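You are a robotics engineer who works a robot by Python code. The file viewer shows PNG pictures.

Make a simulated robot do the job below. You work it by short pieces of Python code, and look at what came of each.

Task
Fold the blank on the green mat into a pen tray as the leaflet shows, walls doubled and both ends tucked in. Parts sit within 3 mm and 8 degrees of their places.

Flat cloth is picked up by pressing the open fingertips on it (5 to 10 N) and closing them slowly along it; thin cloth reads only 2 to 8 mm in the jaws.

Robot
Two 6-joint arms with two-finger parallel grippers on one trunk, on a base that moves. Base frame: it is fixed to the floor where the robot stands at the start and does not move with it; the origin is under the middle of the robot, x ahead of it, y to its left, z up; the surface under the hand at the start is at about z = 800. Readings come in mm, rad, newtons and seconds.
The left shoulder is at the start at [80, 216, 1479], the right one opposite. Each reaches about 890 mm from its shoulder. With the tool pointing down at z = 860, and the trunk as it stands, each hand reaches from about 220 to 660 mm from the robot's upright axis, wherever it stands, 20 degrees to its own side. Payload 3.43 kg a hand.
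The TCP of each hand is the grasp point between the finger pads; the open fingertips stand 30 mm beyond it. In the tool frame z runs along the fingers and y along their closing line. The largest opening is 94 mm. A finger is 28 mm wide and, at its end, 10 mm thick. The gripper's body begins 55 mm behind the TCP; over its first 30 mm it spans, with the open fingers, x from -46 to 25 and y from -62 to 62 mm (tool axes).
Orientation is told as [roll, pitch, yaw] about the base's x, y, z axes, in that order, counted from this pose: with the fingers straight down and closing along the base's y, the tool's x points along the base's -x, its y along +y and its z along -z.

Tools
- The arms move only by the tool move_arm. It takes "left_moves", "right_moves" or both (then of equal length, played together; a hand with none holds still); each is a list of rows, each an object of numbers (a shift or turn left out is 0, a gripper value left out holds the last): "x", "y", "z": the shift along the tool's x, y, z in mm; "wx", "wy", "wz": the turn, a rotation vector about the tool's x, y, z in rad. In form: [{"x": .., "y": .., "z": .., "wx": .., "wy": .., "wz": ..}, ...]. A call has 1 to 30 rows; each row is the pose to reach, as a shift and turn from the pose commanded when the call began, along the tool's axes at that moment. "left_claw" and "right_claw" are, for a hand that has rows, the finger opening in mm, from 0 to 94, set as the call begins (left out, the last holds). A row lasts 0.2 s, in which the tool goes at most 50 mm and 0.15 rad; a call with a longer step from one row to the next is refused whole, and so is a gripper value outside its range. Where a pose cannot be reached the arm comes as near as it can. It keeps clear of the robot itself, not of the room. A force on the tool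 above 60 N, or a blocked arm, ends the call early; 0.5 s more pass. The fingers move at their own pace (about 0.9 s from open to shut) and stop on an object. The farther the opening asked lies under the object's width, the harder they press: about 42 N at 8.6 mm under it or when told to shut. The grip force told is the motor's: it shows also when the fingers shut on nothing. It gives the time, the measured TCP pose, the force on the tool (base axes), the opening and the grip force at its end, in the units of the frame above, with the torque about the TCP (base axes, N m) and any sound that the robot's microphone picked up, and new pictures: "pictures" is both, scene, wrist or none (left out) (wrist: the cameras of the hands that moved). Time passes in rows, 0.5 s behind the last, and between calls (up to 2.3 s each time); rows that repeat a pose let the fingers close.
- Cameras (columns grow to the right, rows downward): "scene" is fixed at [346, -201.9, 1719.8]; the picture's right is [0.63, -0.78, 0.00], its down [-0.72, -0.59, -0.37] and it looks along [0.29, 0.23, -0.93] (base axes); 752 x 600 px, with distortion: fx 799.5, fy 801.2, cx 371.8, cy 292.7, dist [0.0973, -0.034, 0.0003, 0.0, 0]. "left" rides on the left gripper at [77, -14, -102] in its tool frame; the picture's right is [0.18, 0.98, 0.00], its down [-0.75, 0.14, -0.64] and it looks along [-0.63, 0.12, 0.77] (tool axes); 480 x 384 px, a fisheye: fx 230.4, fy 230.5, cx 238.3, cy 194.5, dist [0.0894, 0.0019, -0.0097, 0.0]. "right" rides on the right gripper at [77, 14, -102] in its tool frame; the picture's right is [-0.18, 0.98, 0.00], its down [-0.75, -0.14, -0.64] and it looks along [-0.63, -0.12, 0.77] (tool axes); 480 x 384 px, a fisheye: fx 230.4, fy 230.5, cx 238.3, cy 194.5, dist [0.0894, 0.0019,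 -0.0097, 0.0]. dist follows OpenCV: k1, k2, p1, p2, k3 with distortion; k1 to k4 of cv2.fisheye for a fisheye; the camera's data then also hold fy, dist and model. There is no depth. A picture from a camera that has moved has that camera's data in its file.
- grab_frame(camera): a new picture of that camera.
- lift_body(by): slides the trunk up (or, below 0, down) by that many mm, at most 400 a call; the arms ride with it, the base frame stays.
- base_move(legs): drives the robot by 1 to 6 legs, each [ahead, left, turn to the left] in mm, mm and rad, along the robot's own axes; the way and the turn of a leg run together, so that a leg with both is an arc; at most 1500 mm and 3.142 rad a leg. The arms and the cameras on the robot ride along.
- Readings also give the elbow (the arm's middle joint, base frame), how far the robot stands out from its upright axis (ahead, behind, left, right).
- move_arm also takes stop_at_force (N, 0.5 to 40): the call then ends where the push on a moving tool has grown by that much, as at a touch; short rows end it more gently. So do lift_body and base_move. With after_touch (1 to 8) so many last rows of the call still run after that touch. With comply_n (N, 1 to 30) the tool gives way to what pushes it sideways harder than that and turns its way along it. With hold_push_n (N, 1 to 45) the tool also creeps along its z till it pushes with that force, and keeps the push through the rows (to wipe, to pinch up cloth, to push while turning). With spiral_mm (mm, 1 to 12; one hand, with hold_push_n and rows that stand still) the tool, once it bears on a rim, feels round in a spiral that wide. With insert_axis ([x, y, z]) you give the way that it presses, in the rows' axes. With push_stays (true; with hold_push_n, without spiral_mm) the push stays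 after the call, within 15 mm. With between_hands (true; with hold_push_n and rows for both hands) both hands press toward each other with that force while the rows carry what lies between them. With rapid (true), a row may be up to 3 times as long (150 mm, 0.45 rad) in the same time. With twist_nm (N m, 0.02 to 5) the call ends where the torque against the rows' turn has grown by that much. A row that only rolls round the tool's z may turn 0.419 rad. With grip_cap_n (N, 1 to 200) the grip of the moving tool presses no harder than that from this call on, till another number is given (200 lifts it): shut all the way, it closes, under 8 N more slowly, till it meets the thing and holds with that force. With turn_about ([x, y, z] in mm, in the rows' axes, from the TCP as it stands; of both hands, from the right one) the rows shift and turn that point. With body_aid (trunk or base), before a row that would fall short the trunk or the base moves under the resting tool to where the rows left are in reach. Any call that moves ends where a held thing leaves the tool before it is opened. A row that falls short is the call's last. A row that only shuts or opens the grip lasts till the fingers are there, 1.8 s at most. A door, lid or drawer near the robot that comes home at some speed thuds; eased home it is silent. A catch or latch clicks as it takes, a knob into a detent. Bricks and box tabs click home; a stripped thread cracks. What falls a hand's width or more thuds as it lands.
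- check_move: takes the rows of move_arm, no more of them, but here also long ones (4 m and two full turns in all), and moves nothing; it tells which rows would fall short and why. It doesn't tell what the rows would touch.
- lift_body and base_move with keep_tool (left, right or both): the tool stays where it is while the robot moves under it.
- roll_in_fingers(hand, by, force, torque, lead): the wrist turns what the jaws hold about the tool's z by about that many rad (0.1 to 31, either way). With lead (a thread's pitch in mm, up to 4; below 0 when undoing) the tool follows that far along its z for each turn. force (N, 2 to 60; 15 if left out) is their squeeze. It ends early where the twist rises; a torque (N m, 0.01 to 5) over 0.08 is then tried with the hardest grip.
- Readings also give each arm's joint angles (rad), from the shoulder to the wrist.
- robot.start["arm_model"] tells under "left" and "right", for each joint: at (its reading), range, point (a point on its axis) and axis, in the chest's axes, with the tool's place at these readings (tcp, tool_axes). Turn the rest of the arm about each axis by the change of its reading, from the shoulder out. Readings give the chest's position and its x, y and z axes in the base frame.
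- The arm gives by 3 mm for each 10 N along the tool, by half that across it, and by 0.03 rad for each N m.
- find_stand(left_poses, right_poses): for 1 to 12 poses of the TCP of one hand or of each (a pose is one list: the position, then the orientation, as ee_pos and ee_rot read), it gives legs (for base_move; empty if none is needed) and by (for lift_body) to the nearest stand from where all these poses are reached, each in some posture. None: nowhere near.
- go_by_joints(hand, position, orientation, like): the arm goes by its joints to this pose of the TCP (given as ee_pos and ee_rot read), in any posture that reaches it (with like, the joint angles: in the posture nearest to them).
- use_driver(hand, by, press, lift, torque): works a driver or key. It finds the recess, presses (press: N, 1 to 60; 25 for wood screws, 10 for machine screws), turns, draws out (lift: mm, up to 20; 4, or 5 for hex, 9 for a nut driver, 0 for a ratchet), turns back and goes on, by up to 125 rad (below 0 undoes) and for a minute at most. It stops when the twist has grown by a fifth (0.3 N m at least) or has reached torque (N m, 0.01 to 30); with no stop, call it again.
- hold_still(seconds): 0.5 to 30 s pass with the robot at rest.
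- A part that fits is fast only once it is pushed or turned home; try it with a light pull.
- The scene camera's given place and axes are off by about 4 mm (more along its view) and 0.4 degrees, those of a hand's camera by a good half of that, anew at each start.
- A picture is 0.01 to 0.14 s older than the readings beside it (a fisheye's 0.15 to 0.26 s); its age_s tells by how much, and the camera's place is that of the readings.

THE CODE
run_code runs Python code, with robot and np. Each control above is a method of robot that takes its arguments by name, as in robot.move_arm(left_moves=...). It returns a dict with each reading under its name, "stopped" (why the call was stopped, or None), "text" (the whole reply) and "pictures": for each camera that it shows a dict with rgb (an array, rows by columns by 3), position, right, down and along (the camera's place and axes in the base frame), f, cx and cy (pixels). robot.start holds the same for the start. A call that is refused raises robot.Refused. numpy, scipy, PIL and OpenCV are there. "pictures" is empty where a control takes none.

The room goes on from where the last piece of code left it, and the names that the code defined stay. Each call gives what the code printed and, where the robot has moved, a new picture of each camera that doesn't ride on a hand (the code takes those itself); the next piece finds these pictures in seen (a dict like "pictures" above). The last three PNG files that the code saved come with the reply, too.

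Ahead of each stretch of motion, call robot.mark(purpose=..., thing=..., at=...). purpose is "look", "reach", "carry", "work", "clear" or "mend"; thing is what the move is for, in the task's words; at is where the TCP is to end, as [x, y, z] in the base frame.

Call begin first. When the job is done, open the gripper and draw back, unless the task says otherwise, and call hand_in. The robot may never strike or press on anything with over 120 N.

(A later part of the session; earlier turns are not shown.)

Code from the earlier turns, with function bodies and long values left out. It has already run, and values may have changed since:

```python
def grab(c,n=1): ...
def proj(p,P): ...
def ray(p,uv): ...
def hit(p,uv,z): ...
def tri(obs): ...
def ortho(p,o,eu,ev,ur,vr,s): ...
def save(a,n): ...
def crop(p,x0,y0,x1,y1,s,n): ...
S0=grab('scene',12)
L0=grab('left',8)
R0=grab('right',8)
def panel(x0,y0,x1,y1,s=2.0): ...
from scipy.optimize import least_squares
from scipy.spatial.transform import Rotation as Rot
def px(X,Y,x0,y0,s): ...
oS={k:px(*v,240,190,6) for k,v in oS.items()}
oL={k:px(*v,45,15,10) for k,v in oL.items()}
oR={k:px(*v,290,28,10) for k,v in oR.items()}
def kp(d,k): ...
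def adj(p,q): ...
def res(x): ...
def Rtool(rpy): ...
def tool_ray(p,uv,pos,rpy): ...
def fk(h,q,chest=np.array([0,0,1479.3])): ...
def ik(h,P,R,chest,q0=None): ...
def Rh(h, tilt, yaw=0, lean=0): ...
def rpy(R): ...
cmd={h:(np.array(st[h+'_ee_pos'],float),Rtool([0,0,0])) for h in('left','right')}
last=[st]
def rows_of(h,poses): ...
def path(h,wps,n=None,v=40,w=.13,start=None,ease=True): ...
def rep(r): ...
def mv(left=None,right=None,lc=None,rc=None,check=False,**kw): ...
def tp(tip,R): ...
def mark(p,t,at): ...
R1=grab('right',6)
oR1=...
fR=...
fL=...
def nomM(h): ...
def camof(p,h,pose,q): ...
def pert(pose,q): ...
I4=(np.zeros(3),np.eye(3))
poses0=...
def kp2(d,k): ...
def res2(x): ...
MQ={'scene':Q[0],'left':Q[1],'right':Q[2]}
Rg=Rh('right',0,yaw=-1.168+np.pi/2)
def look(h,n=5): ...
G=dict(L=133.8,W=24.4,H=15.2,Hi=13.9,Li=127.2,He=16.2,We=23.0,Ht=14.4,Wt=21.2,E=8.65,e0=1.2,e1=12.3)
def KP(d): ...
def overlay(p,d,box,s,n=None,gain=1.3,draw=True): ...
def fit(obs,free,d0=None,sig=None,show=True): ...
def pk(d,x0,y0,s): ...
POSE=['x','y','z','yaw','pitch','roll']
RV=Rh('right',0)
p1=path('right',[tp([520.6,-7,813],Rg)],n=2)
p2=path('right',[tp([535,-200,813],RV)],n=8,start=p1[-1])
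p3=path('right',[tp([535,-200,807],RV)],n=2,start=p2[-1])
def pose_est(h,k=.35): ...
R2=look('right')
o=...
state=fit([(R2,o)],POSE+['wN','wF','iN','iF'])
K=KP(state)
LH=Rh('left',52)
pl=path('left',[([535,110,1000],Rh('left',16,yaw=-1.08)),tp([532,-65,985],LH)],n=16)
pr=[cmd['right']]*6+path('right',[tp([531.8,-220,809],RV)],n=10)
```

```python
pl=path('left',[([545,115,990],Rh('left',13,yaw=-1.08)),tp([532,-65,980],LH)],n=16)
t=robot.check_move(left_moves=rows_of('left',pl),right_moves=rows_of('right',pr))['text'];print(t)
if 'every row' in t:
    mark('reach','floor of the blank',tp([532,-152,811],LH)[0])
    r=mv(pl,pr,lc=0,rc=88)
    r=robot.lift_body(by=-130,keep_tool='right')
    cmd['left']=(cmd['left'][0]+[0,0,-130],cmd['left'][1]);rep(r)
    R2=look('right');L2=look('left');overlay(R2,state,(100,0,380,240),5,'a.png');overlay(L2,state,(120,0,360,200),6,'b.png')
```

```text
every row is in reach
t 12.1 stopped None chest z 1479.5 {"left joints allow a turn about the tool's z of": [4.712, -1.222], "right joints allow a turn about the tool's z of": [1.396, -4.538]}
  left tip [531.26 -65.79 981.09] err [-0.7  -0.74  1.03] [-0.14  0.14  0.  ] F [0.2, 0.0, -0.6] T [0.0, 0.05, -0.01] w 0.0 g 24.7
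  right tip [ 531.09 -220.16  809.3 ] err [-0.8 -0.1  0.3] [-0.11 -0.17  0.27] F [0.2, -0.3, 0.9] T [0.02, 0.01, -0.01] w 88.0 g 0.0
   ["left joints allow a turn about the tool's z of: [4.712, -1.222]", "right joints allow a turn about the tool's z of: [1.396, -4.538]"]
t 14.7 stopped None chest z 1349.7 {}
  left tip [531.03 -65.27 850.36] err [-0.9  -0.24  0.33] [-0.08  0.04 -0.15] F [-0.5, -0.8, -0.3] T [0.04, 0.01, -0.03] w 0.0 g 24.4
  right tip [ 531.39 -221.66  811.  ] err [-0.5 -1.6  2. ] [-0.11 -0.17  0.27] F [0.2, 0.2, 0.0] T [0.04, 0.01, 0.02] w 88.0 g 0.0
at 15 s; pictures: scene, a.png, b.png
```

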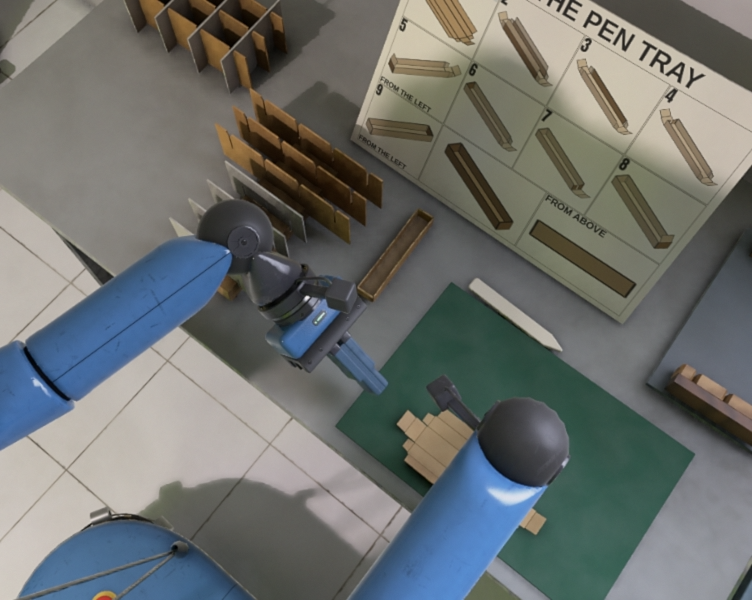

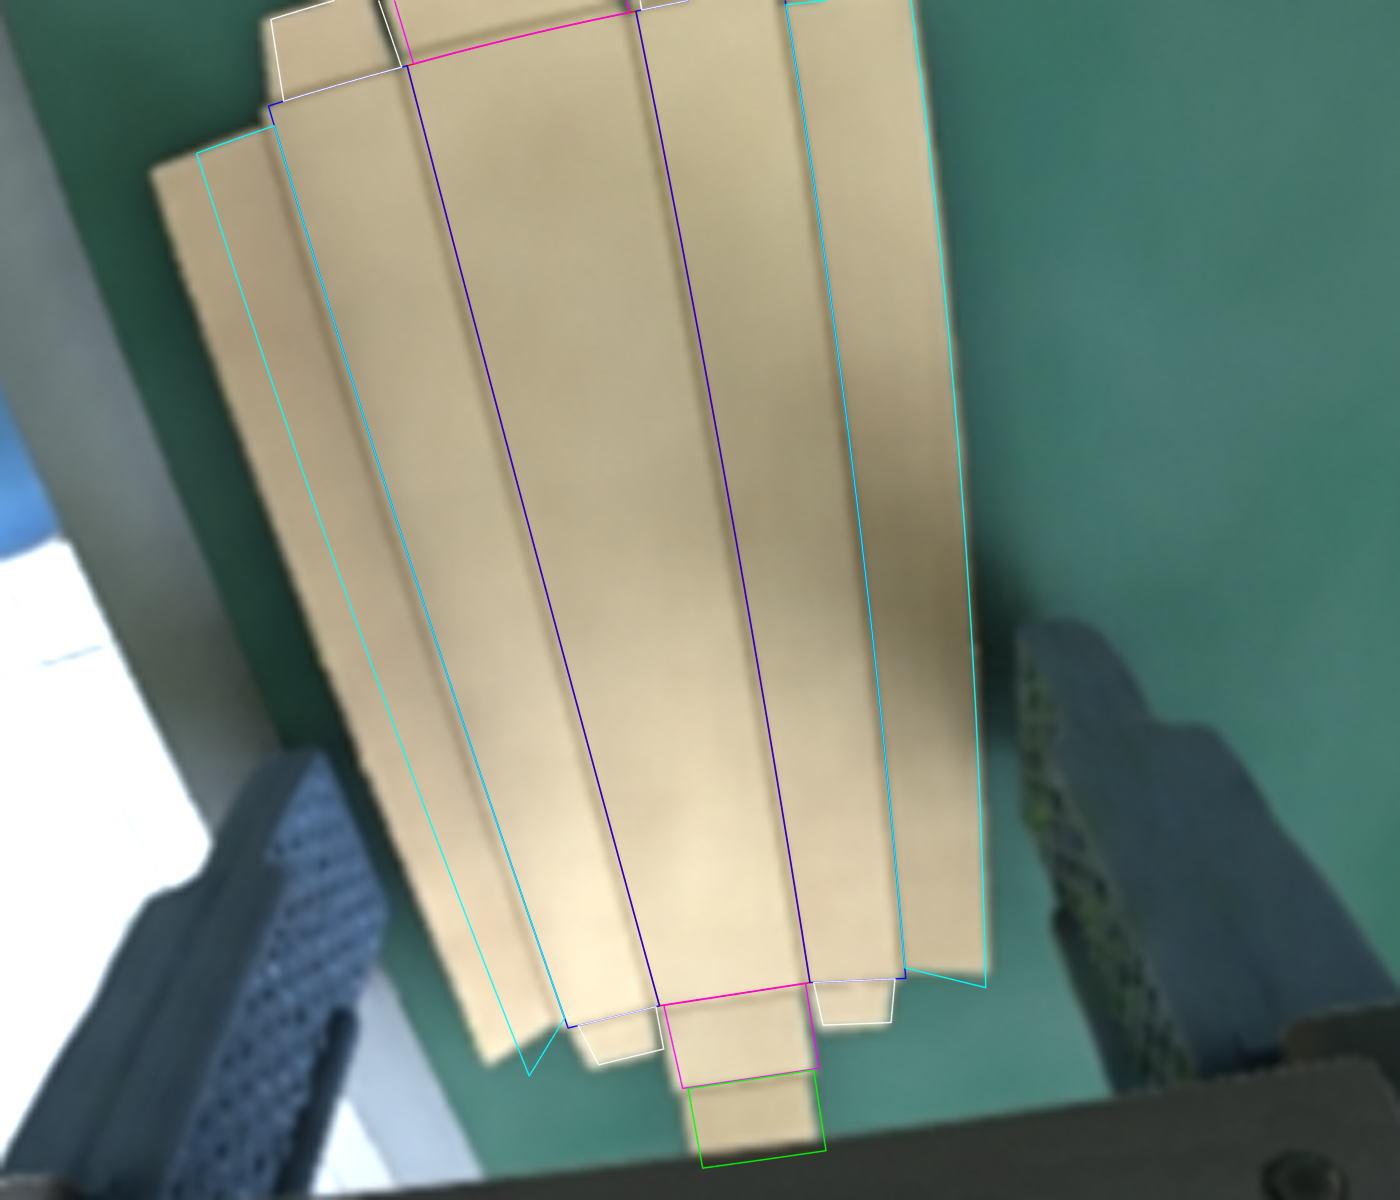

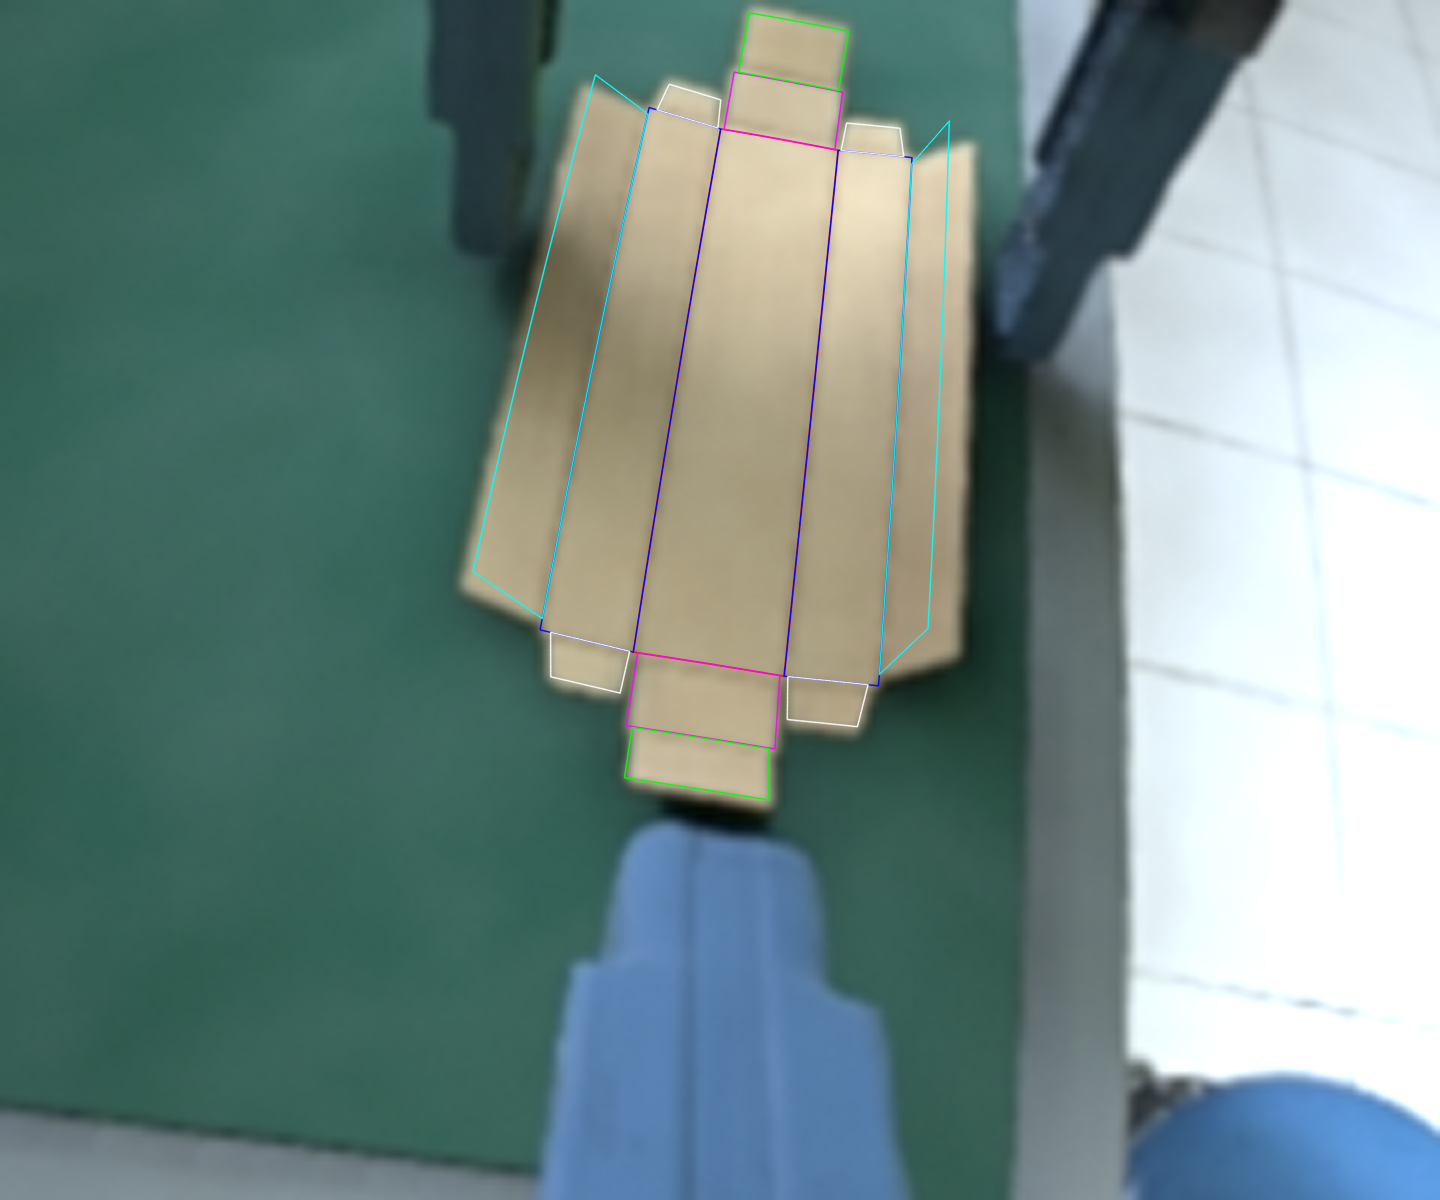

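```python
oR2=pk(dict(fLN=(400,60),wLN=(258,108),iLN=(149,172),iRN=(486,1066),iRF=(992,975),fRN=(654,1005),fRF=(805,985),wRN=(564,1030),wRF=(903,980),aoLN=(260,18),aoRN=(591,1071),aoRF=(893,1029)),100,0,5)
oL2=pk(dict(fLN=(785,680),fLF=(631,656),wLN=(880,690),wLF=(540,636),iLN=(963,660),iLF=(459,588),iRN=(976,141),iRF=(583,84),fRN=(839,148),fRF=(721,126),tRN=(853,25),tRF=(748,6),tLN=(773,811),tLF=(626,789)),120,0,6)
s1=fit([(R2,oR2)],POSE+['wN','wF','iN','iF'])
s1=fit([(L2,oL2)],POSE+['wN','wF','iN','iF'])
s1=fit([(R2,oR2),(L2,oL2)],POSE+['wN','wF','iN','iF'])
S2=look('scene');overlay(S2,s1,(220,220,580,560),4,'a.png')
```

```text
x=531.1(0.2) y=-199.9(0.2) z=800.7(0.5) yaw=-89.6(0.2) pitch=0.1(0.5) roll=0.1(1.4) wN=9.9(3.0) wF=8.1(3.1) iN=30.7(2.9) iF=12.7(3.8) rms 0.94
x=531.7(0.1) y=-198.4(0.6) z=801.6(0.7) yaw=-89.6(0.1) pitch=-0.1(0.2) roll=-0.3(0.8) wN=9.8(2.8) wF=8.6(3.0) iN=28.7(4.5) iF=11.7(5.4) rms 0.54
x=531.2(0.1) y=-199.7(0.1) z=800.4(0.2) yaw=-89.6(0.1) pitch=-0.4(0.1) roll=-1.1(0.7) wN=8.1(1.8) wF=10.3(1.9) iN=29.7(2.2) iF=10.5(2.9) rms 1.07
at 15 s; pictures: a.png
```

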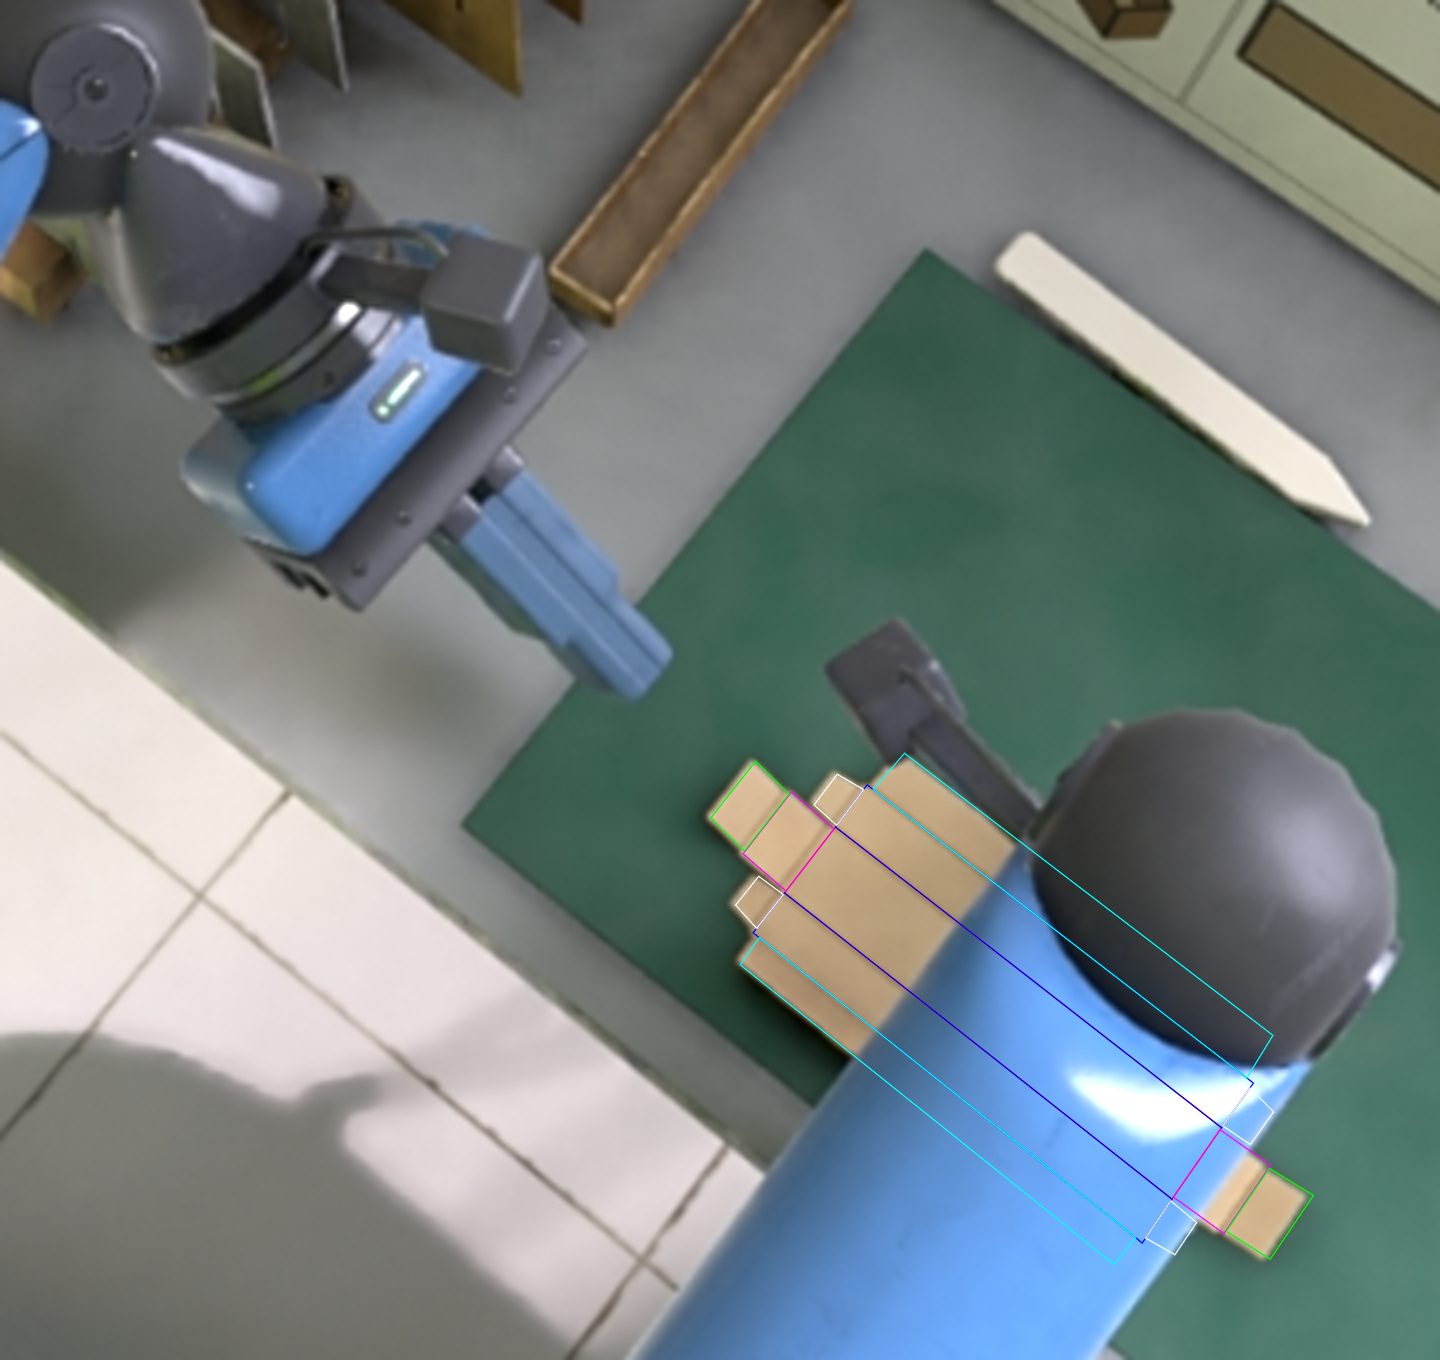

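```python
state=dict(s1,pitch=0,roll=0,z=800.6)
cmd['left']=(cmd['left'][0]+[-.5,-.4,.4],cmd['left'][1]);cmd['right']=(cmd['right'][0]+[-.2,-.8,1.0],Rot.from_rotvec(np.radians([-.11,-.17,.27])).as_matrix()@cmd['right'][1])
RV=Rh('right',0,yaw=.006);LH=Rh('left',52,yaw=.006)
pl=path('left',[tp([531,-135,830],LH),tp([530.9,-151,816],LH)],n=6)
pr=path('right',[tp([531.4,-228,803],RV)],n=6)
mv(pl,pr,check=True)
r=mv(pl,pr)
mark('work','floor of the blank',tp([530.9,-151,810],LH)[0])
r=mv(path('left',[tp([530.9,-151,807],LH)],n=9,ease=False),stop_at_force=4)
```

```text
every row is in reach
t 16.2 stopped None chest z 1349.7 {"left joints allow a turn about the tool's z of": [4.712, -1.222], "right joints allow a turn about the tool's z of": [1.396, -4.538]}
  left tip [ 531.22 -151.27  817.26] err [ 0.34 -0.24  1.23] [-0.08  0.03 -0.03] F [-0.1, 0.5, -0.3] T [0.0, -0.02, 0.03] w 0.0 g 24.5
  right tip [ 532.67 -228.75  803.1 ] err [ 1.3 -0.9  0.1] [0.29 0.06 0.05] F [-1.2, 0.4, 0.0] T [-0.03, 0.01, 0.02] w 87.9 g 0.0
   ["left joints allow a turn about the tool's z of: [4.712, -1.222]", "right joints allow a turn about the tool's z of: [1.396, -4.538]"]
t 17.8 stopped stopped in row 6 (left hand): the force on the tool changed by as much as was asked; the commanded pose now lies on the row's line, as far along as the tool got chest z 1349.7 {"left joints allow a turn about the tool's z of": [4.712, -1.222], 'stopped in row 6 (left hand)': "the force on the tool changed by as much as was asked; the commanded pose now lies on the row's line, as far along as the tool got"}
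  left tip [ 530.71 -151.32  814.74] err [0. 0. 0.] [-0.25 -0.07  0.1 ] F [0.2, -0.2, 0.5] T [-0.02, 0.02, 0.02] w 0.0 g 24.8
  right tip [ 532.47 -228.65  803.1 ] err [ 1.1 -0.8  0.1] [ 0.29  0.06 -0.07] F [-1.1, 0.2, 0.3] T [0.0, -0.04, -0.04] w 87.9 g 0.1
   ["left joints allow a turn about the tool's z of: [4.712, -1.222]", "stopped in row 6 (left hand): the force on the tool changed by as much as was asked; the commanded pose now lies on the row's line, as far along as the tool got"]
at 18 s; pictures: scene
```

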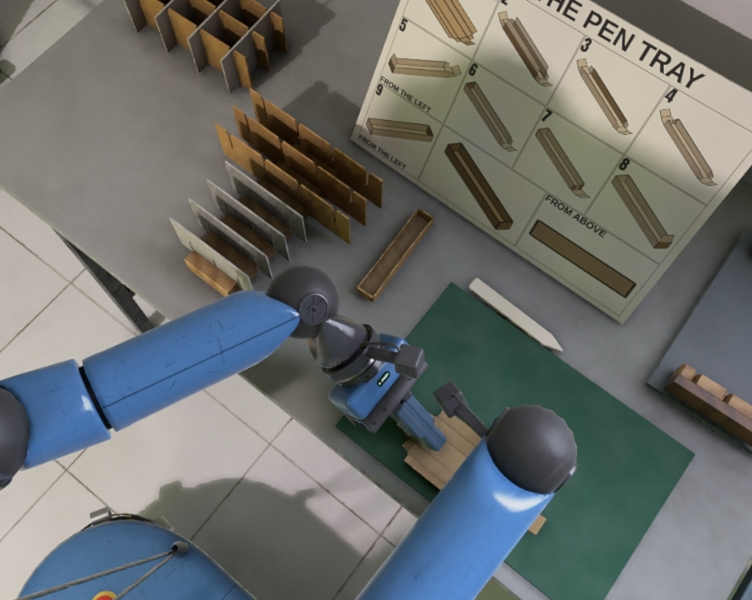

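```python
G={k:v*.986 for k,v in G.items()};print(G)
state['z']=802.8
s1=fit([(R2,oR2)],POSE+['wN','wF','iN','iF'])
s1=fit([(L2,oL2)],POSE+['wN','wF','iN','iF'])
s1=fit([(R2,oR2),(L2,oL2)],['x','y','z','yaw','wN','wF','iN','iF']);state=s1
R3=look('right');L3=look('left');overlay(R3,state,(100,0,380,240),5,'a.png');overlay(L3,state,(120,0,360,220),6,'b.png')
```

```text
{'L': 131.92680000000001, 'W': 24.0584, 'H': 14.9872, 'Hi': 13.705400000000001, 'Li': 125.4192, 'He': 15.973199999999999, 'We': 22.678, 'Ht': 14.1984, 'Wt': 20.9032, 'E': 8.5289, 'e0': 1.1832, 'e1': 12.1278}
x=531.3(0.2) y=-199.1(0.2) z=802.5(0.5) yaw=-89.6(0.2) pitch=0.0(0.5) roll=0.4(1.4) wN=10.3(3.0) wF=7.7(3.1) iN=30.5(2.9) iF=13.0(3.8) rms 0.92
x=531.9(0.1) y=-195.9(0.6) z=804.2(0.7) yaw=-89.6(0.1) pitch=-0.1(0.2) roll=-0.2(0.8) wN=10.1(2.8) wF=8.5(3.0) iN=28.1(4.5) iF=11.5(5.5) rms 0.53
x=531.4(0.1) y=-198.7(0.1) z=801.9(0.2) yaw=-89.6(0.1) wN=11.1(1.2) wF=10.0(1.4) iN=26.5(2.2) iF=8.4(2.9) rms 1.92
at 18 s; pictures: a.png, b.png
```

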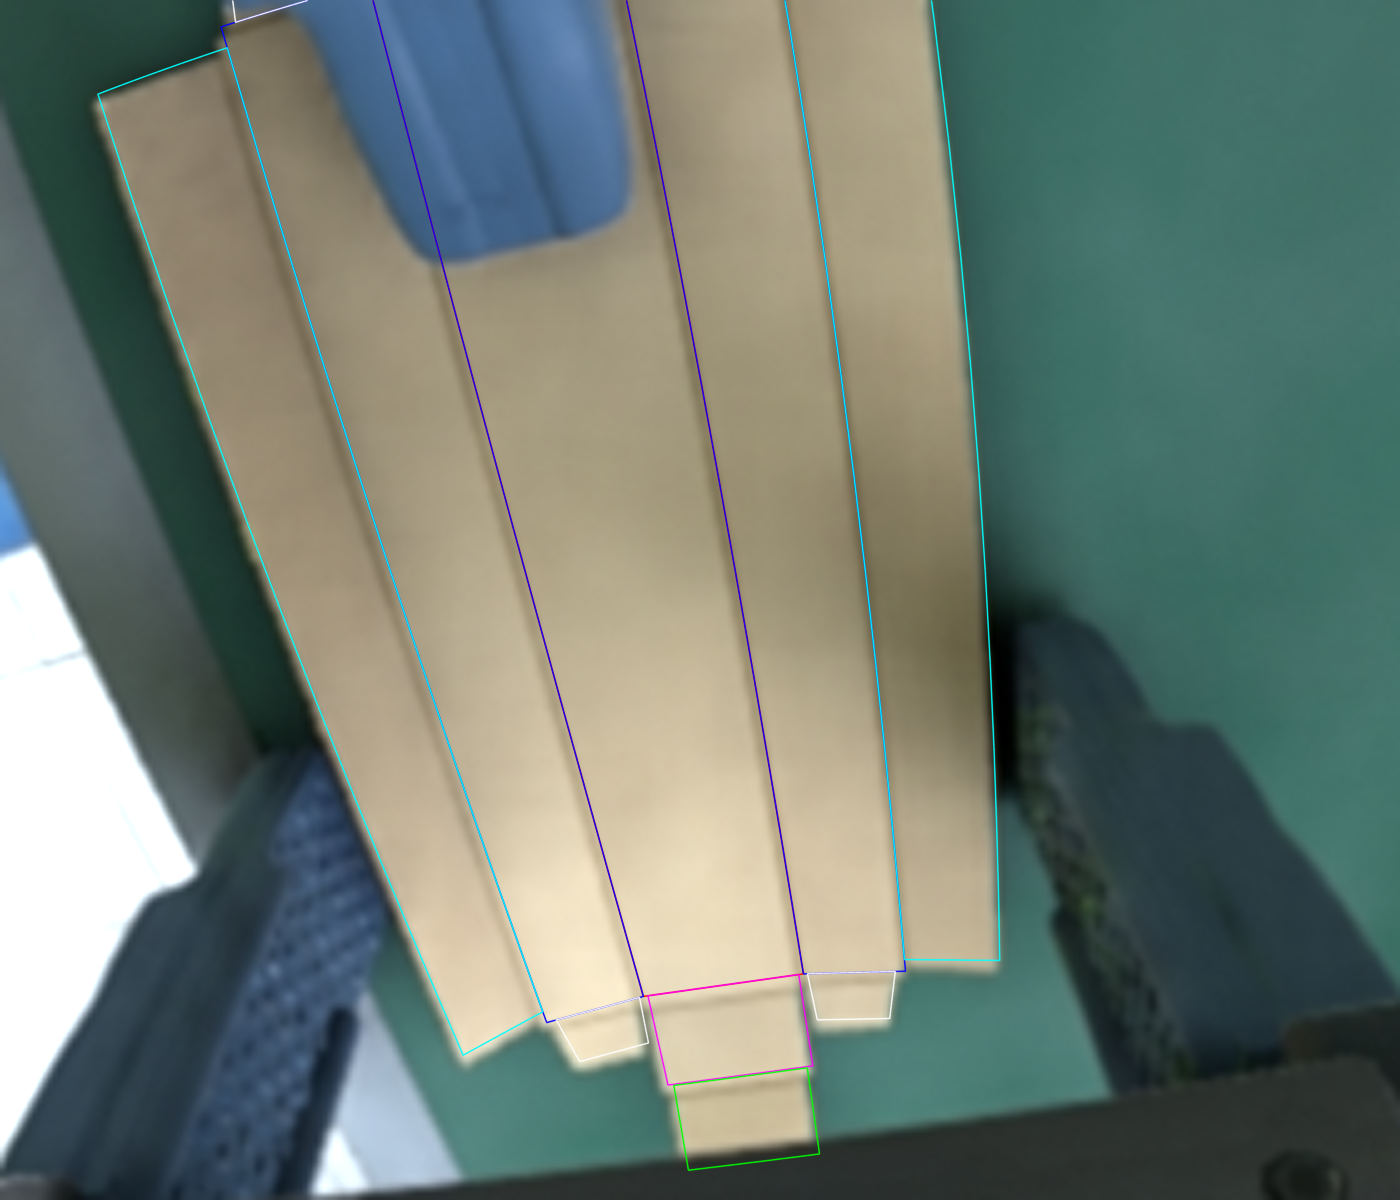

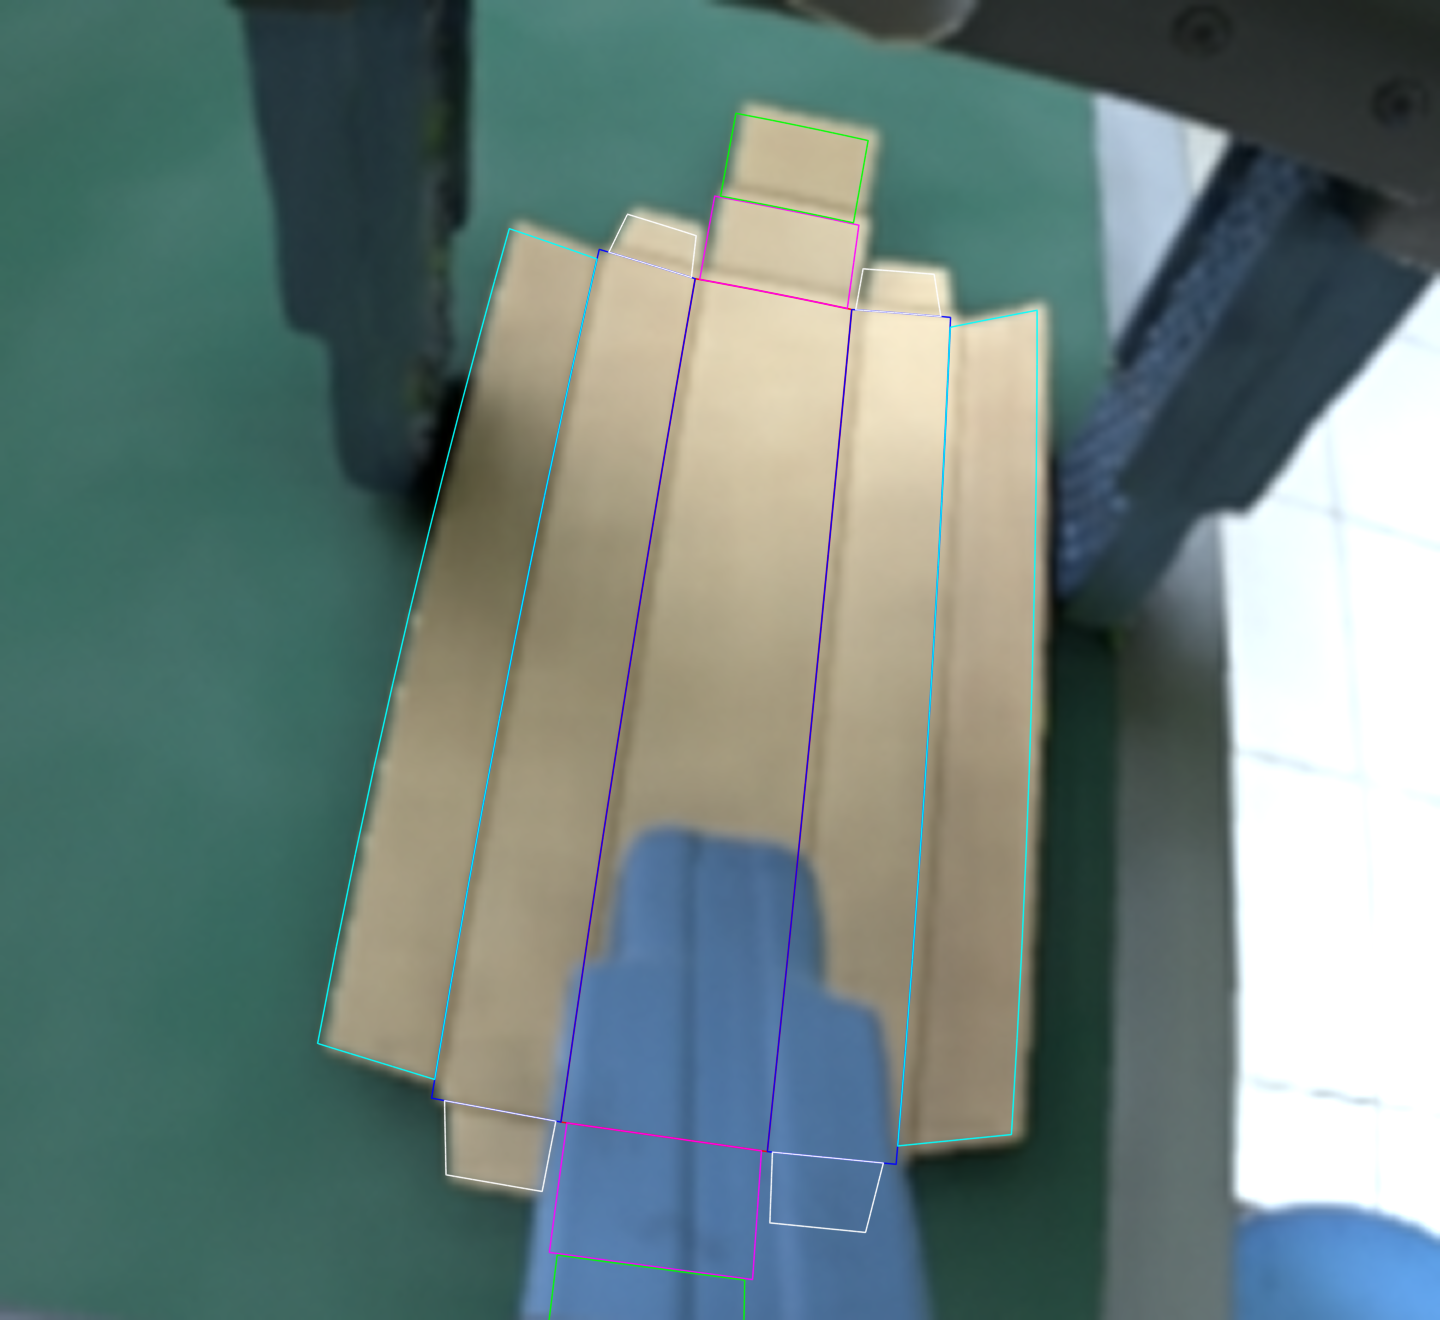

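```python
oR3=pk(dict(iLN=(92,103),iRN=(463,1068),iRF=(1000,970),fRN=(638,1007),fRF=(801,983),aoRN=(576,1072),aoRF=(891,1027),eRN=(666,1097),eRF=(812,1077)),100,0,5)
oL3=pk(dict(iLN=(1027,1141),iLF=(323,1046),iRN=(1048,302),iRF=(515,218),fRN=(860,303),fRF=(703,271),tRN=(880,130),tRF=(744,101),aoLF=(447,1184),wLF=(437,1106)),120,0,6)
def pose_from(p,h):
    c=camof(p,h,I4,MQ[h]);M=np.array([c['right'],c['down'],c['along']]).T;Mw=np.array([p['right'],p['down'],p['along']]).T
    R=Mw@M.T;return (p['position']-R@c['position'],R)
def conv(o): return {k[0]+'LR'[k[1]>0]+'NF'[k[2]>0]:v for k,v in o.items()}
views=[('scene',S0,None,conv(oS),0),('left',L0,poses0[0],conv(oL),0),('right',R0,poses0[1],conv(oR),0),('right',R1,poses0[2],conv(oR1),0),
 ('right',R2,pose_from(R2,'right'),oR2,1),('left',L2,pose_from(L2,'left'),oL2,1),('right',R3,pose_from(R3,'right'),oR3,1),('left',L3,pose_from(L3,'left'),oL3,1),
 ('scene',S0,None,pk(dict(tLN=(704,819),tLF=(752,759),iLN=(735,963),tRF=(1313,1194),tRN=(1270,1262),aoLN=(729,904)),220,220,4),1)]
gk=list(G);G0=dict(G)
sk0=POSE+['wN','wF','iN','iF','eL','eR','tL','tR'];sk1=['x','y','z','yaw','wN','wF','iN','iF']
stA=dict(state,x=520.6,y=-7,z=802,yaw=-66.9,pitch=-1.2,iN=9,iF=9);stB=dict(state)
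def unpack(x):
    global G
    G=dict(zip(gk,x));i=len(gk);a=dict(stA,**dict(zip(sk0,x[i:])));i+=len(sk0)
    b=dict(stB,**dict(zip(sk1,x[i:])));i+=len(sk1)
    for k in['eL','eR','tL','tR']:b[k]=a[k]
    return a,b,x[i:].reshape(-1,6)
def res3(x):
    a,b,Q=unpack(x);Ks=[KP(a),KP(b)];r=[];mq=dict(scene=Q[0],left=Q[1],right=Q[2])
    for j,(h,p,pose,o,si) in enumerate(views):
        c=adj(p,Q[0]) if h=='scene' else camof(p,h,pert(pose,Q[3+j]),mq[h])
        r+=list(((proj(c,[Ks[si][k] for k in o])-np.array(list(o.values())))/.35).ravel())
    for p,o in[(camof(L0,'left',I4,Q[1]),fL),(camof(R0,'right',I4,Q[2]),fR)]:r+=list(((proj(p,list(o))-np.array(list(o.values())))/.5).ravel())
    for q,sp,sr in zip(Q,[3,2,2]+[.55]*20,[.007,.004,.004]+[.002]*20):r+=list(q[:3]/sp)+list(q[3:]/sr)
    r.append((b['z']-803.3-Q[3+7][2])/WT)
    return np.array(r)
for WT in(10,.5):
    f=least_squares(res3,np.r_[[G0[k] for k in gk],[stA[k] for k in sk0],[stB[k] for k in sk1],np.zeros(6*(3+len(views)))],x_scale='jac')
    a,b,Q=unpack(f.x);print({k:round(v,2) for k,v in G.items()});print({k:round(a[k],1) for k in sk0});print({k:round(b[k],1) for k in sk1});print(Q*[1,1,1,57,57,57],2*f.cost,len(f.fun))
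```

```text
{'L': np.float64(134.02), 'W': np.float64(24.46), 'H': np.float64(15.31), 'Hi': np.float64(13.94), 'Li': np.float64(127.43), 'He': np.float64(16.25), 'We': np.float64(23.16), 'Ht': np.float64(14.6), 'Wt': np.float64(21.59), 'E': np.float64(8.81), 'e0': np.float64(1.29), 'e1': np.float64(12.59)}
{'x': np.float64(521.0), 'y': np.float64(-7.2), 'z': np.float64(800.2), 'yaw': np.float64(-67.0), 'pitch': np.float64(-1.5), 'roll': np.float64(-0.5), 'wN': np.float64(9.3), 'wF': np.float64(7.5), 'iN': np.float64(6.0), 'iF': np.float64(10.0), 'eL': np.float64(10.9), 'eR': np.float64(14.7), 'tL': np.float64(19.8), 'tR': np.float64(13.0)}
{'x': np.float64(530.7), 'y': np.float64(-199.5), 'z': np.float64(801.1), 'yaw': np.float64(-89.6), 'wN': np.float64(9.9), 'wF': np.float64(7.8), 'iN': np.float64(30.5), 'iF': np.float64(13.4)}
[[-0.03 -3.57 -0.18 -0.08 -0.09 -0.19]
 [ 0.54  1.38  1.66  0.   -0.16  0.07]
 [-3.12  1.38  3.46  0.01 -0.12 -0.2 ]
 [ 0.   -0.    0.    0.   -0.    0.  ]
 [ 0.16  0.02  0.45 -0.06 -0.03  0.  ]
 [ 0.03 -0.21  0.02 -0.02 -0.02 -0.07]
 [ 0.45  0.06 -0.72 -0.02  0.01  0.04]
 [-0.3   0.31  0.75  0.01  0.03  0.08]
 [-0.89 -0.44  0.36 -0.04  0.04  0.02]
 [-0.06  0.58 -0.21  0.04 -0.04 -0.03]
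 [ 0.61 -0.2  -0.64  0.06  0.01  0.  ]
 [ 0.    0.    0.    0.    0.    0.  ]] 232.30016377399912 401
{'L': np.float64(133.84), 'W': np.float64(24.42), 'H': np.float64(15.29), 'Hi': np.float64(13.91), 'Li': np.float64(127.26), 'He': np.float64(16.23), 'We': np.float64(23.13), 'Ht': np.float64(14.58), 'Wt': np.float64(21.56), 'E': np.float64(8.81), 'e0': np.float64(1.29), 'e1': np.float64(12.57)}
{'x': np.float64(520.9), 'y': np.float64(-7.2), 'z': np.float64(800.9), 'yaw': np.float64(-66.9), 'pitch': np.float64(-1.5), 'roll': np.float64(-0.5), 'wN': np.float64(9.2), 'wF': np.float64(7.5), 'iN': np.float64(6.0), 'iF': np.float64(10.0), 'eL': np.float64(10.8), 'eR': np.float64(14.5), 'tL': np.float64(19.8), 'tR': np.float64(13.1)}
{'x': np.float64(530.7), 'y': np.float64(-199.2), 'z': np.float64(801.7), 'yaw': np.float64(-89.5), 'wN': np.float64(9.6), 'wF': np.float64(7.7), 'iN': np.float64(30.9), 'iF': np.float64(13.6)}
[[ 0.14 -3.39 -0.7  -0.08 -0.09 -0.16]
 [ 0.65  1.35  1.33  0.01 -0.13  0.05]
 [-2.93  1.33  3.25 -0.   -0.15 -0.22]
 [ 0.    0.    0.    0.    0.    0.  ]
 [ 0.28 -0.07  0.41 -0.06 -0.04  0.01]
 [ 0.09 -0.06 -0.03 -0.01 -0.03 -0.07]
 [ 0.4  -0.09 -0.59 -0.02  0.01  0.04]
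 [-0.32  0.41  0.88  0.01  0.03  0.08]
 [-0.95 -0.52  0.32 -0.03  0.04  0.02]
 [-0.08  0.68 -0.07  0.04 -0.04 -0.03]
 [ 0.57 -0.23 -0.88  0.01  0.01  0.  ]
 [ 0.    0.    0.    0.    0.    0.  ]] 236.61400200193282 401
at 18 s; pictures: none, as the robot has not moved
```

```python
MQ={'scene':Q[0],'left':Q[1],'right':Q[2]};state=dict(b,eL=13,eR=13,tL=16,tR=16)
def sh(h,d): return (cmd[h][0]+np.array(d,float),cmd[h][1])
mark('work','long walls',sh('right',[-1,0,8])[0])
r=mv(path('left',[sh('left',[-.3,0,-1.6])],n=2)+[sh('left',[-.3,0,-1.6])]*4,path('right',[sh('right',[-1,0,0])],n=2)+path('right',[sh('right',[-1,0,.8])],n=4,start=sh('right',[-1,0,0]),ease=False),rc=57,grip_cap_n=7)
def two(d=None,bR=(100,0,380,240),bL=(120,0,360,220),sR=5,sL=6,draw=True,gain=1.2):
    global RR,LL
    RR=look('right');LL=look('left');overlay(RR,d or state,bR,sR,'a.png',gain,draw);overlay(LL,d or state,bL,sL,'b.png',gain,draw)
two(draw=False)
```

```text
t 21.7 stopped None chest z 1349.7 {"left joints allow a turn about the tool's z of": [4.712, -1.222], "right joints allow a turn about the tool's z of": [1.396, -4.538]}
  left tip [ 530.07 -151.52  815.14] err [-0.4 -0.2  2. ] [-0.25 -0.14  0.19] F [-0.2, 0.7, 2.3] T [-0.07, -0.01, -0.01] w 0.0 g 24.1
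  right tip [ 530.97 -227.78  803.8 ] err [0.6 0.1 0. ] [ 0.23  0.06 -0.07] F [-0.1, 0.3, 0.0] T [-0.02, -0.01, -0.01] w 58.2 g 0.1
   ["left joints allow a turn about the tool's z of: [4.712, -1.222]", "right joints allow a turn about the tool's z of: [1.396, -4.538]"]
at 22 s; pictures: scene, a.png, b.png
```

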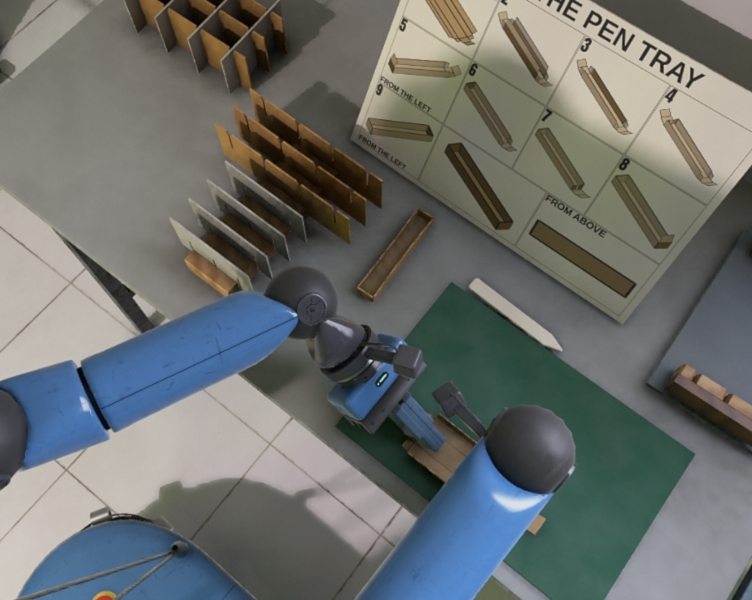

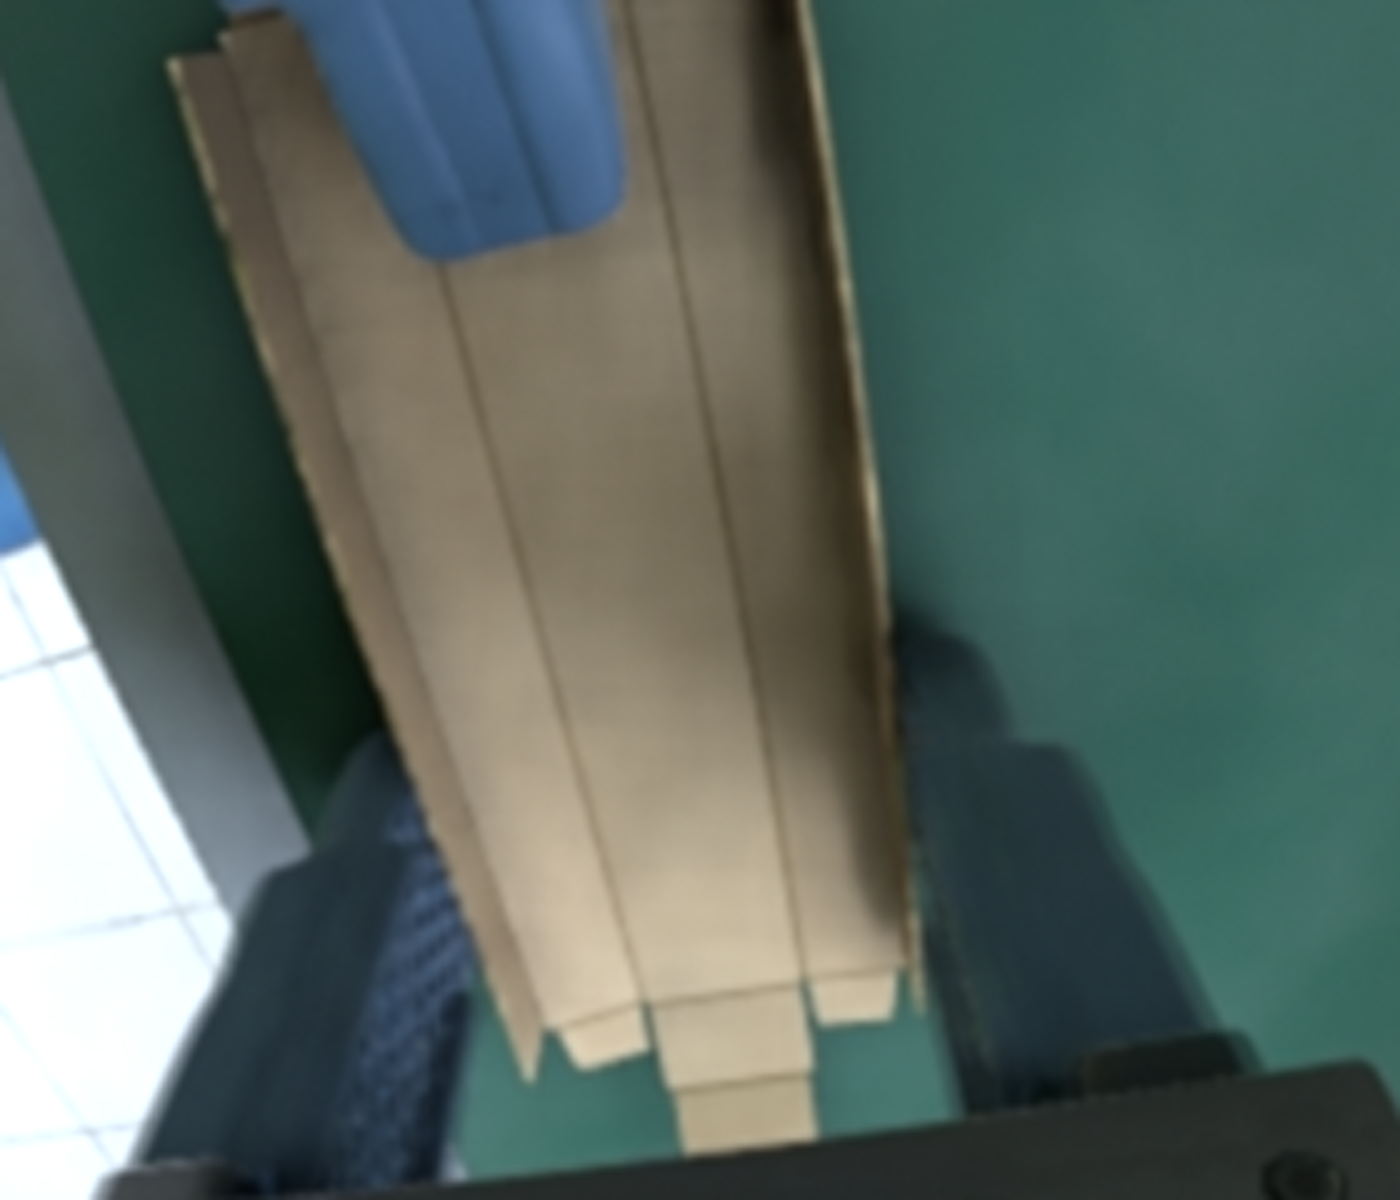

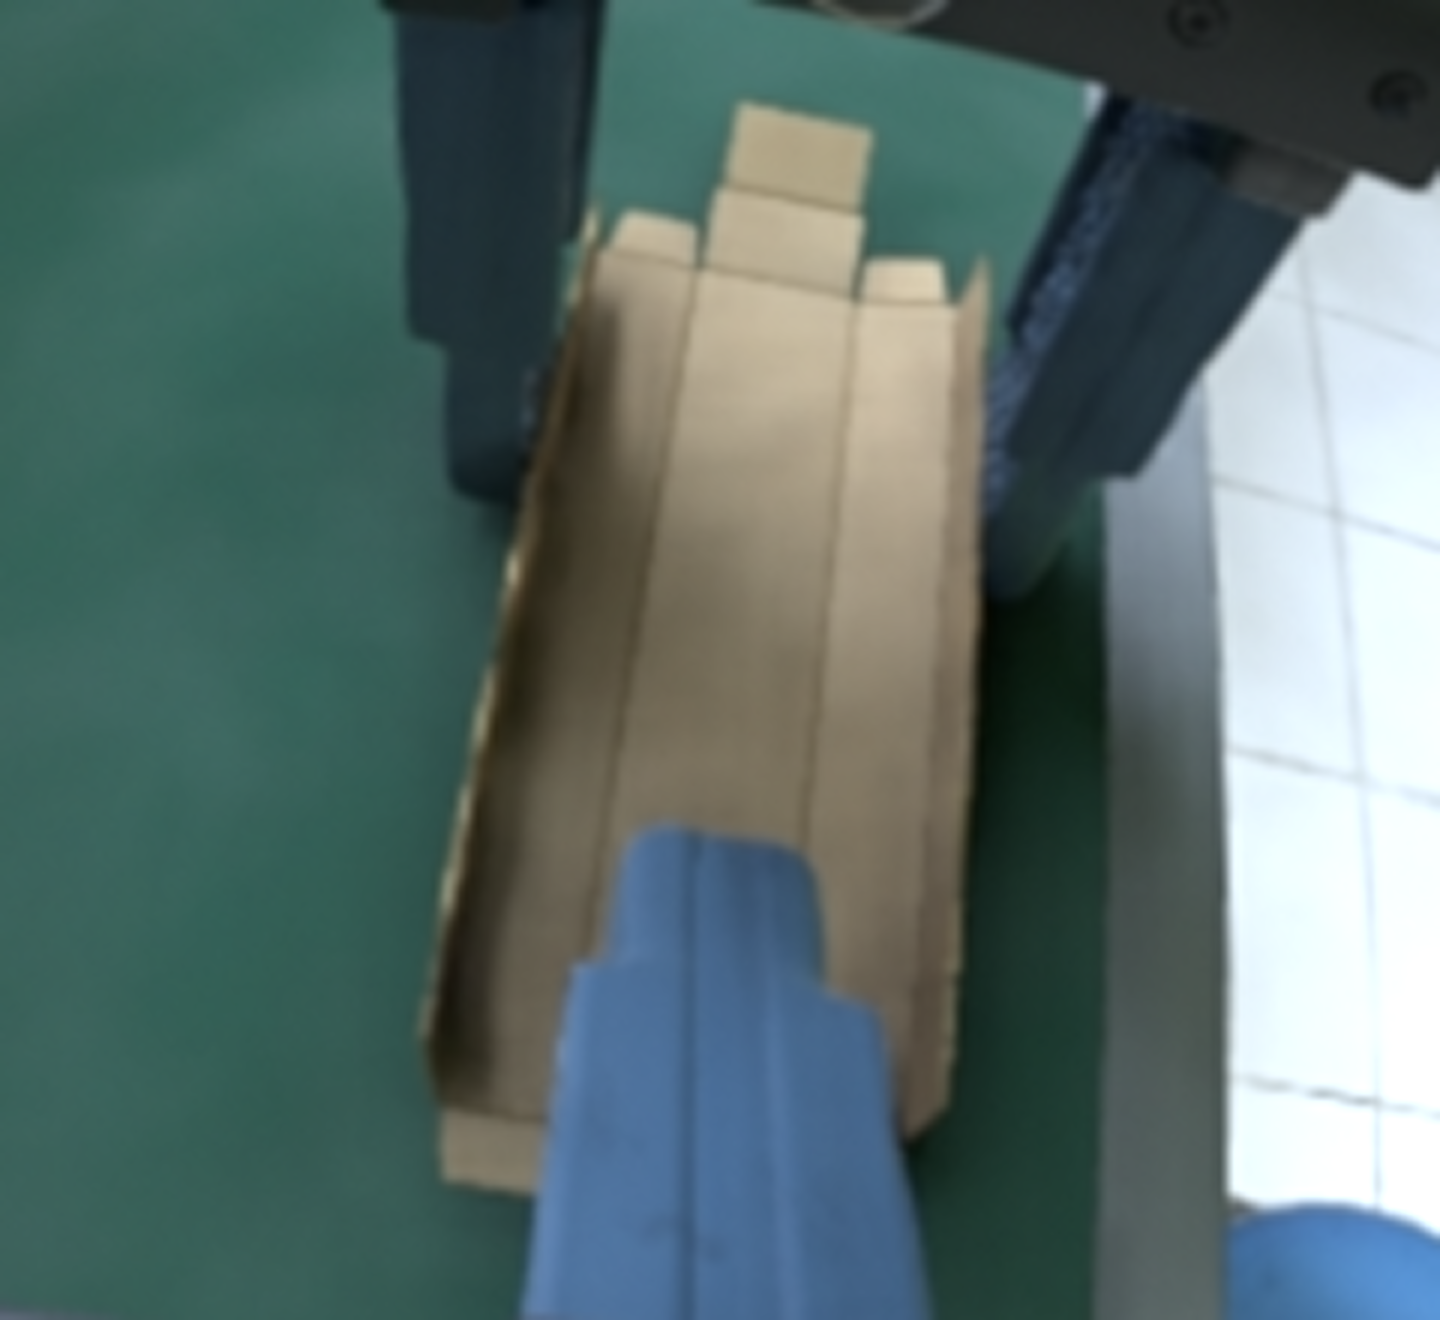

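```python
o1=pk(dict(iLN=(170,58),wLN=(218,36),iRN=(532,1086),iRF=(921,1015),fRN=(644,1003),fRF=(805,980),wRN=(548,1033),wRF=(907,968),aoRN=(580,1072),aoRF=(891,1021),eRN=(667,1092),eRF=(815,1072)),100,0,5)
o2=pk(dict(iLN=(950,1100),iLF=(420,1035),iRN=(986,252),iRF=(597,203),fRN=(857,300),fRF=(698,268),tRN=(874,128),tRF=(739,101),aoLF=(441,1182),wLF=(437,1104),wRN=(955,306),wRF=(602,247)),120,0,6)
s1=fit([(RR,o1),(LL,o2)],['x','y','z','yaw','wN','wF','iN','iF'],dict(state,iN=70,iF=70));state=s1
two()
```

```text
x=530.1(0.1) y=-199.7(0.1) z=801.6(0.2) yaw=-89.5(0.1) wN=15.1(1.0) wF=0.9(1.0) iN=74.2(1.3) iF=85.8(1.3) rms 1.25
at 22 s; pictures: a.png, b.png
```

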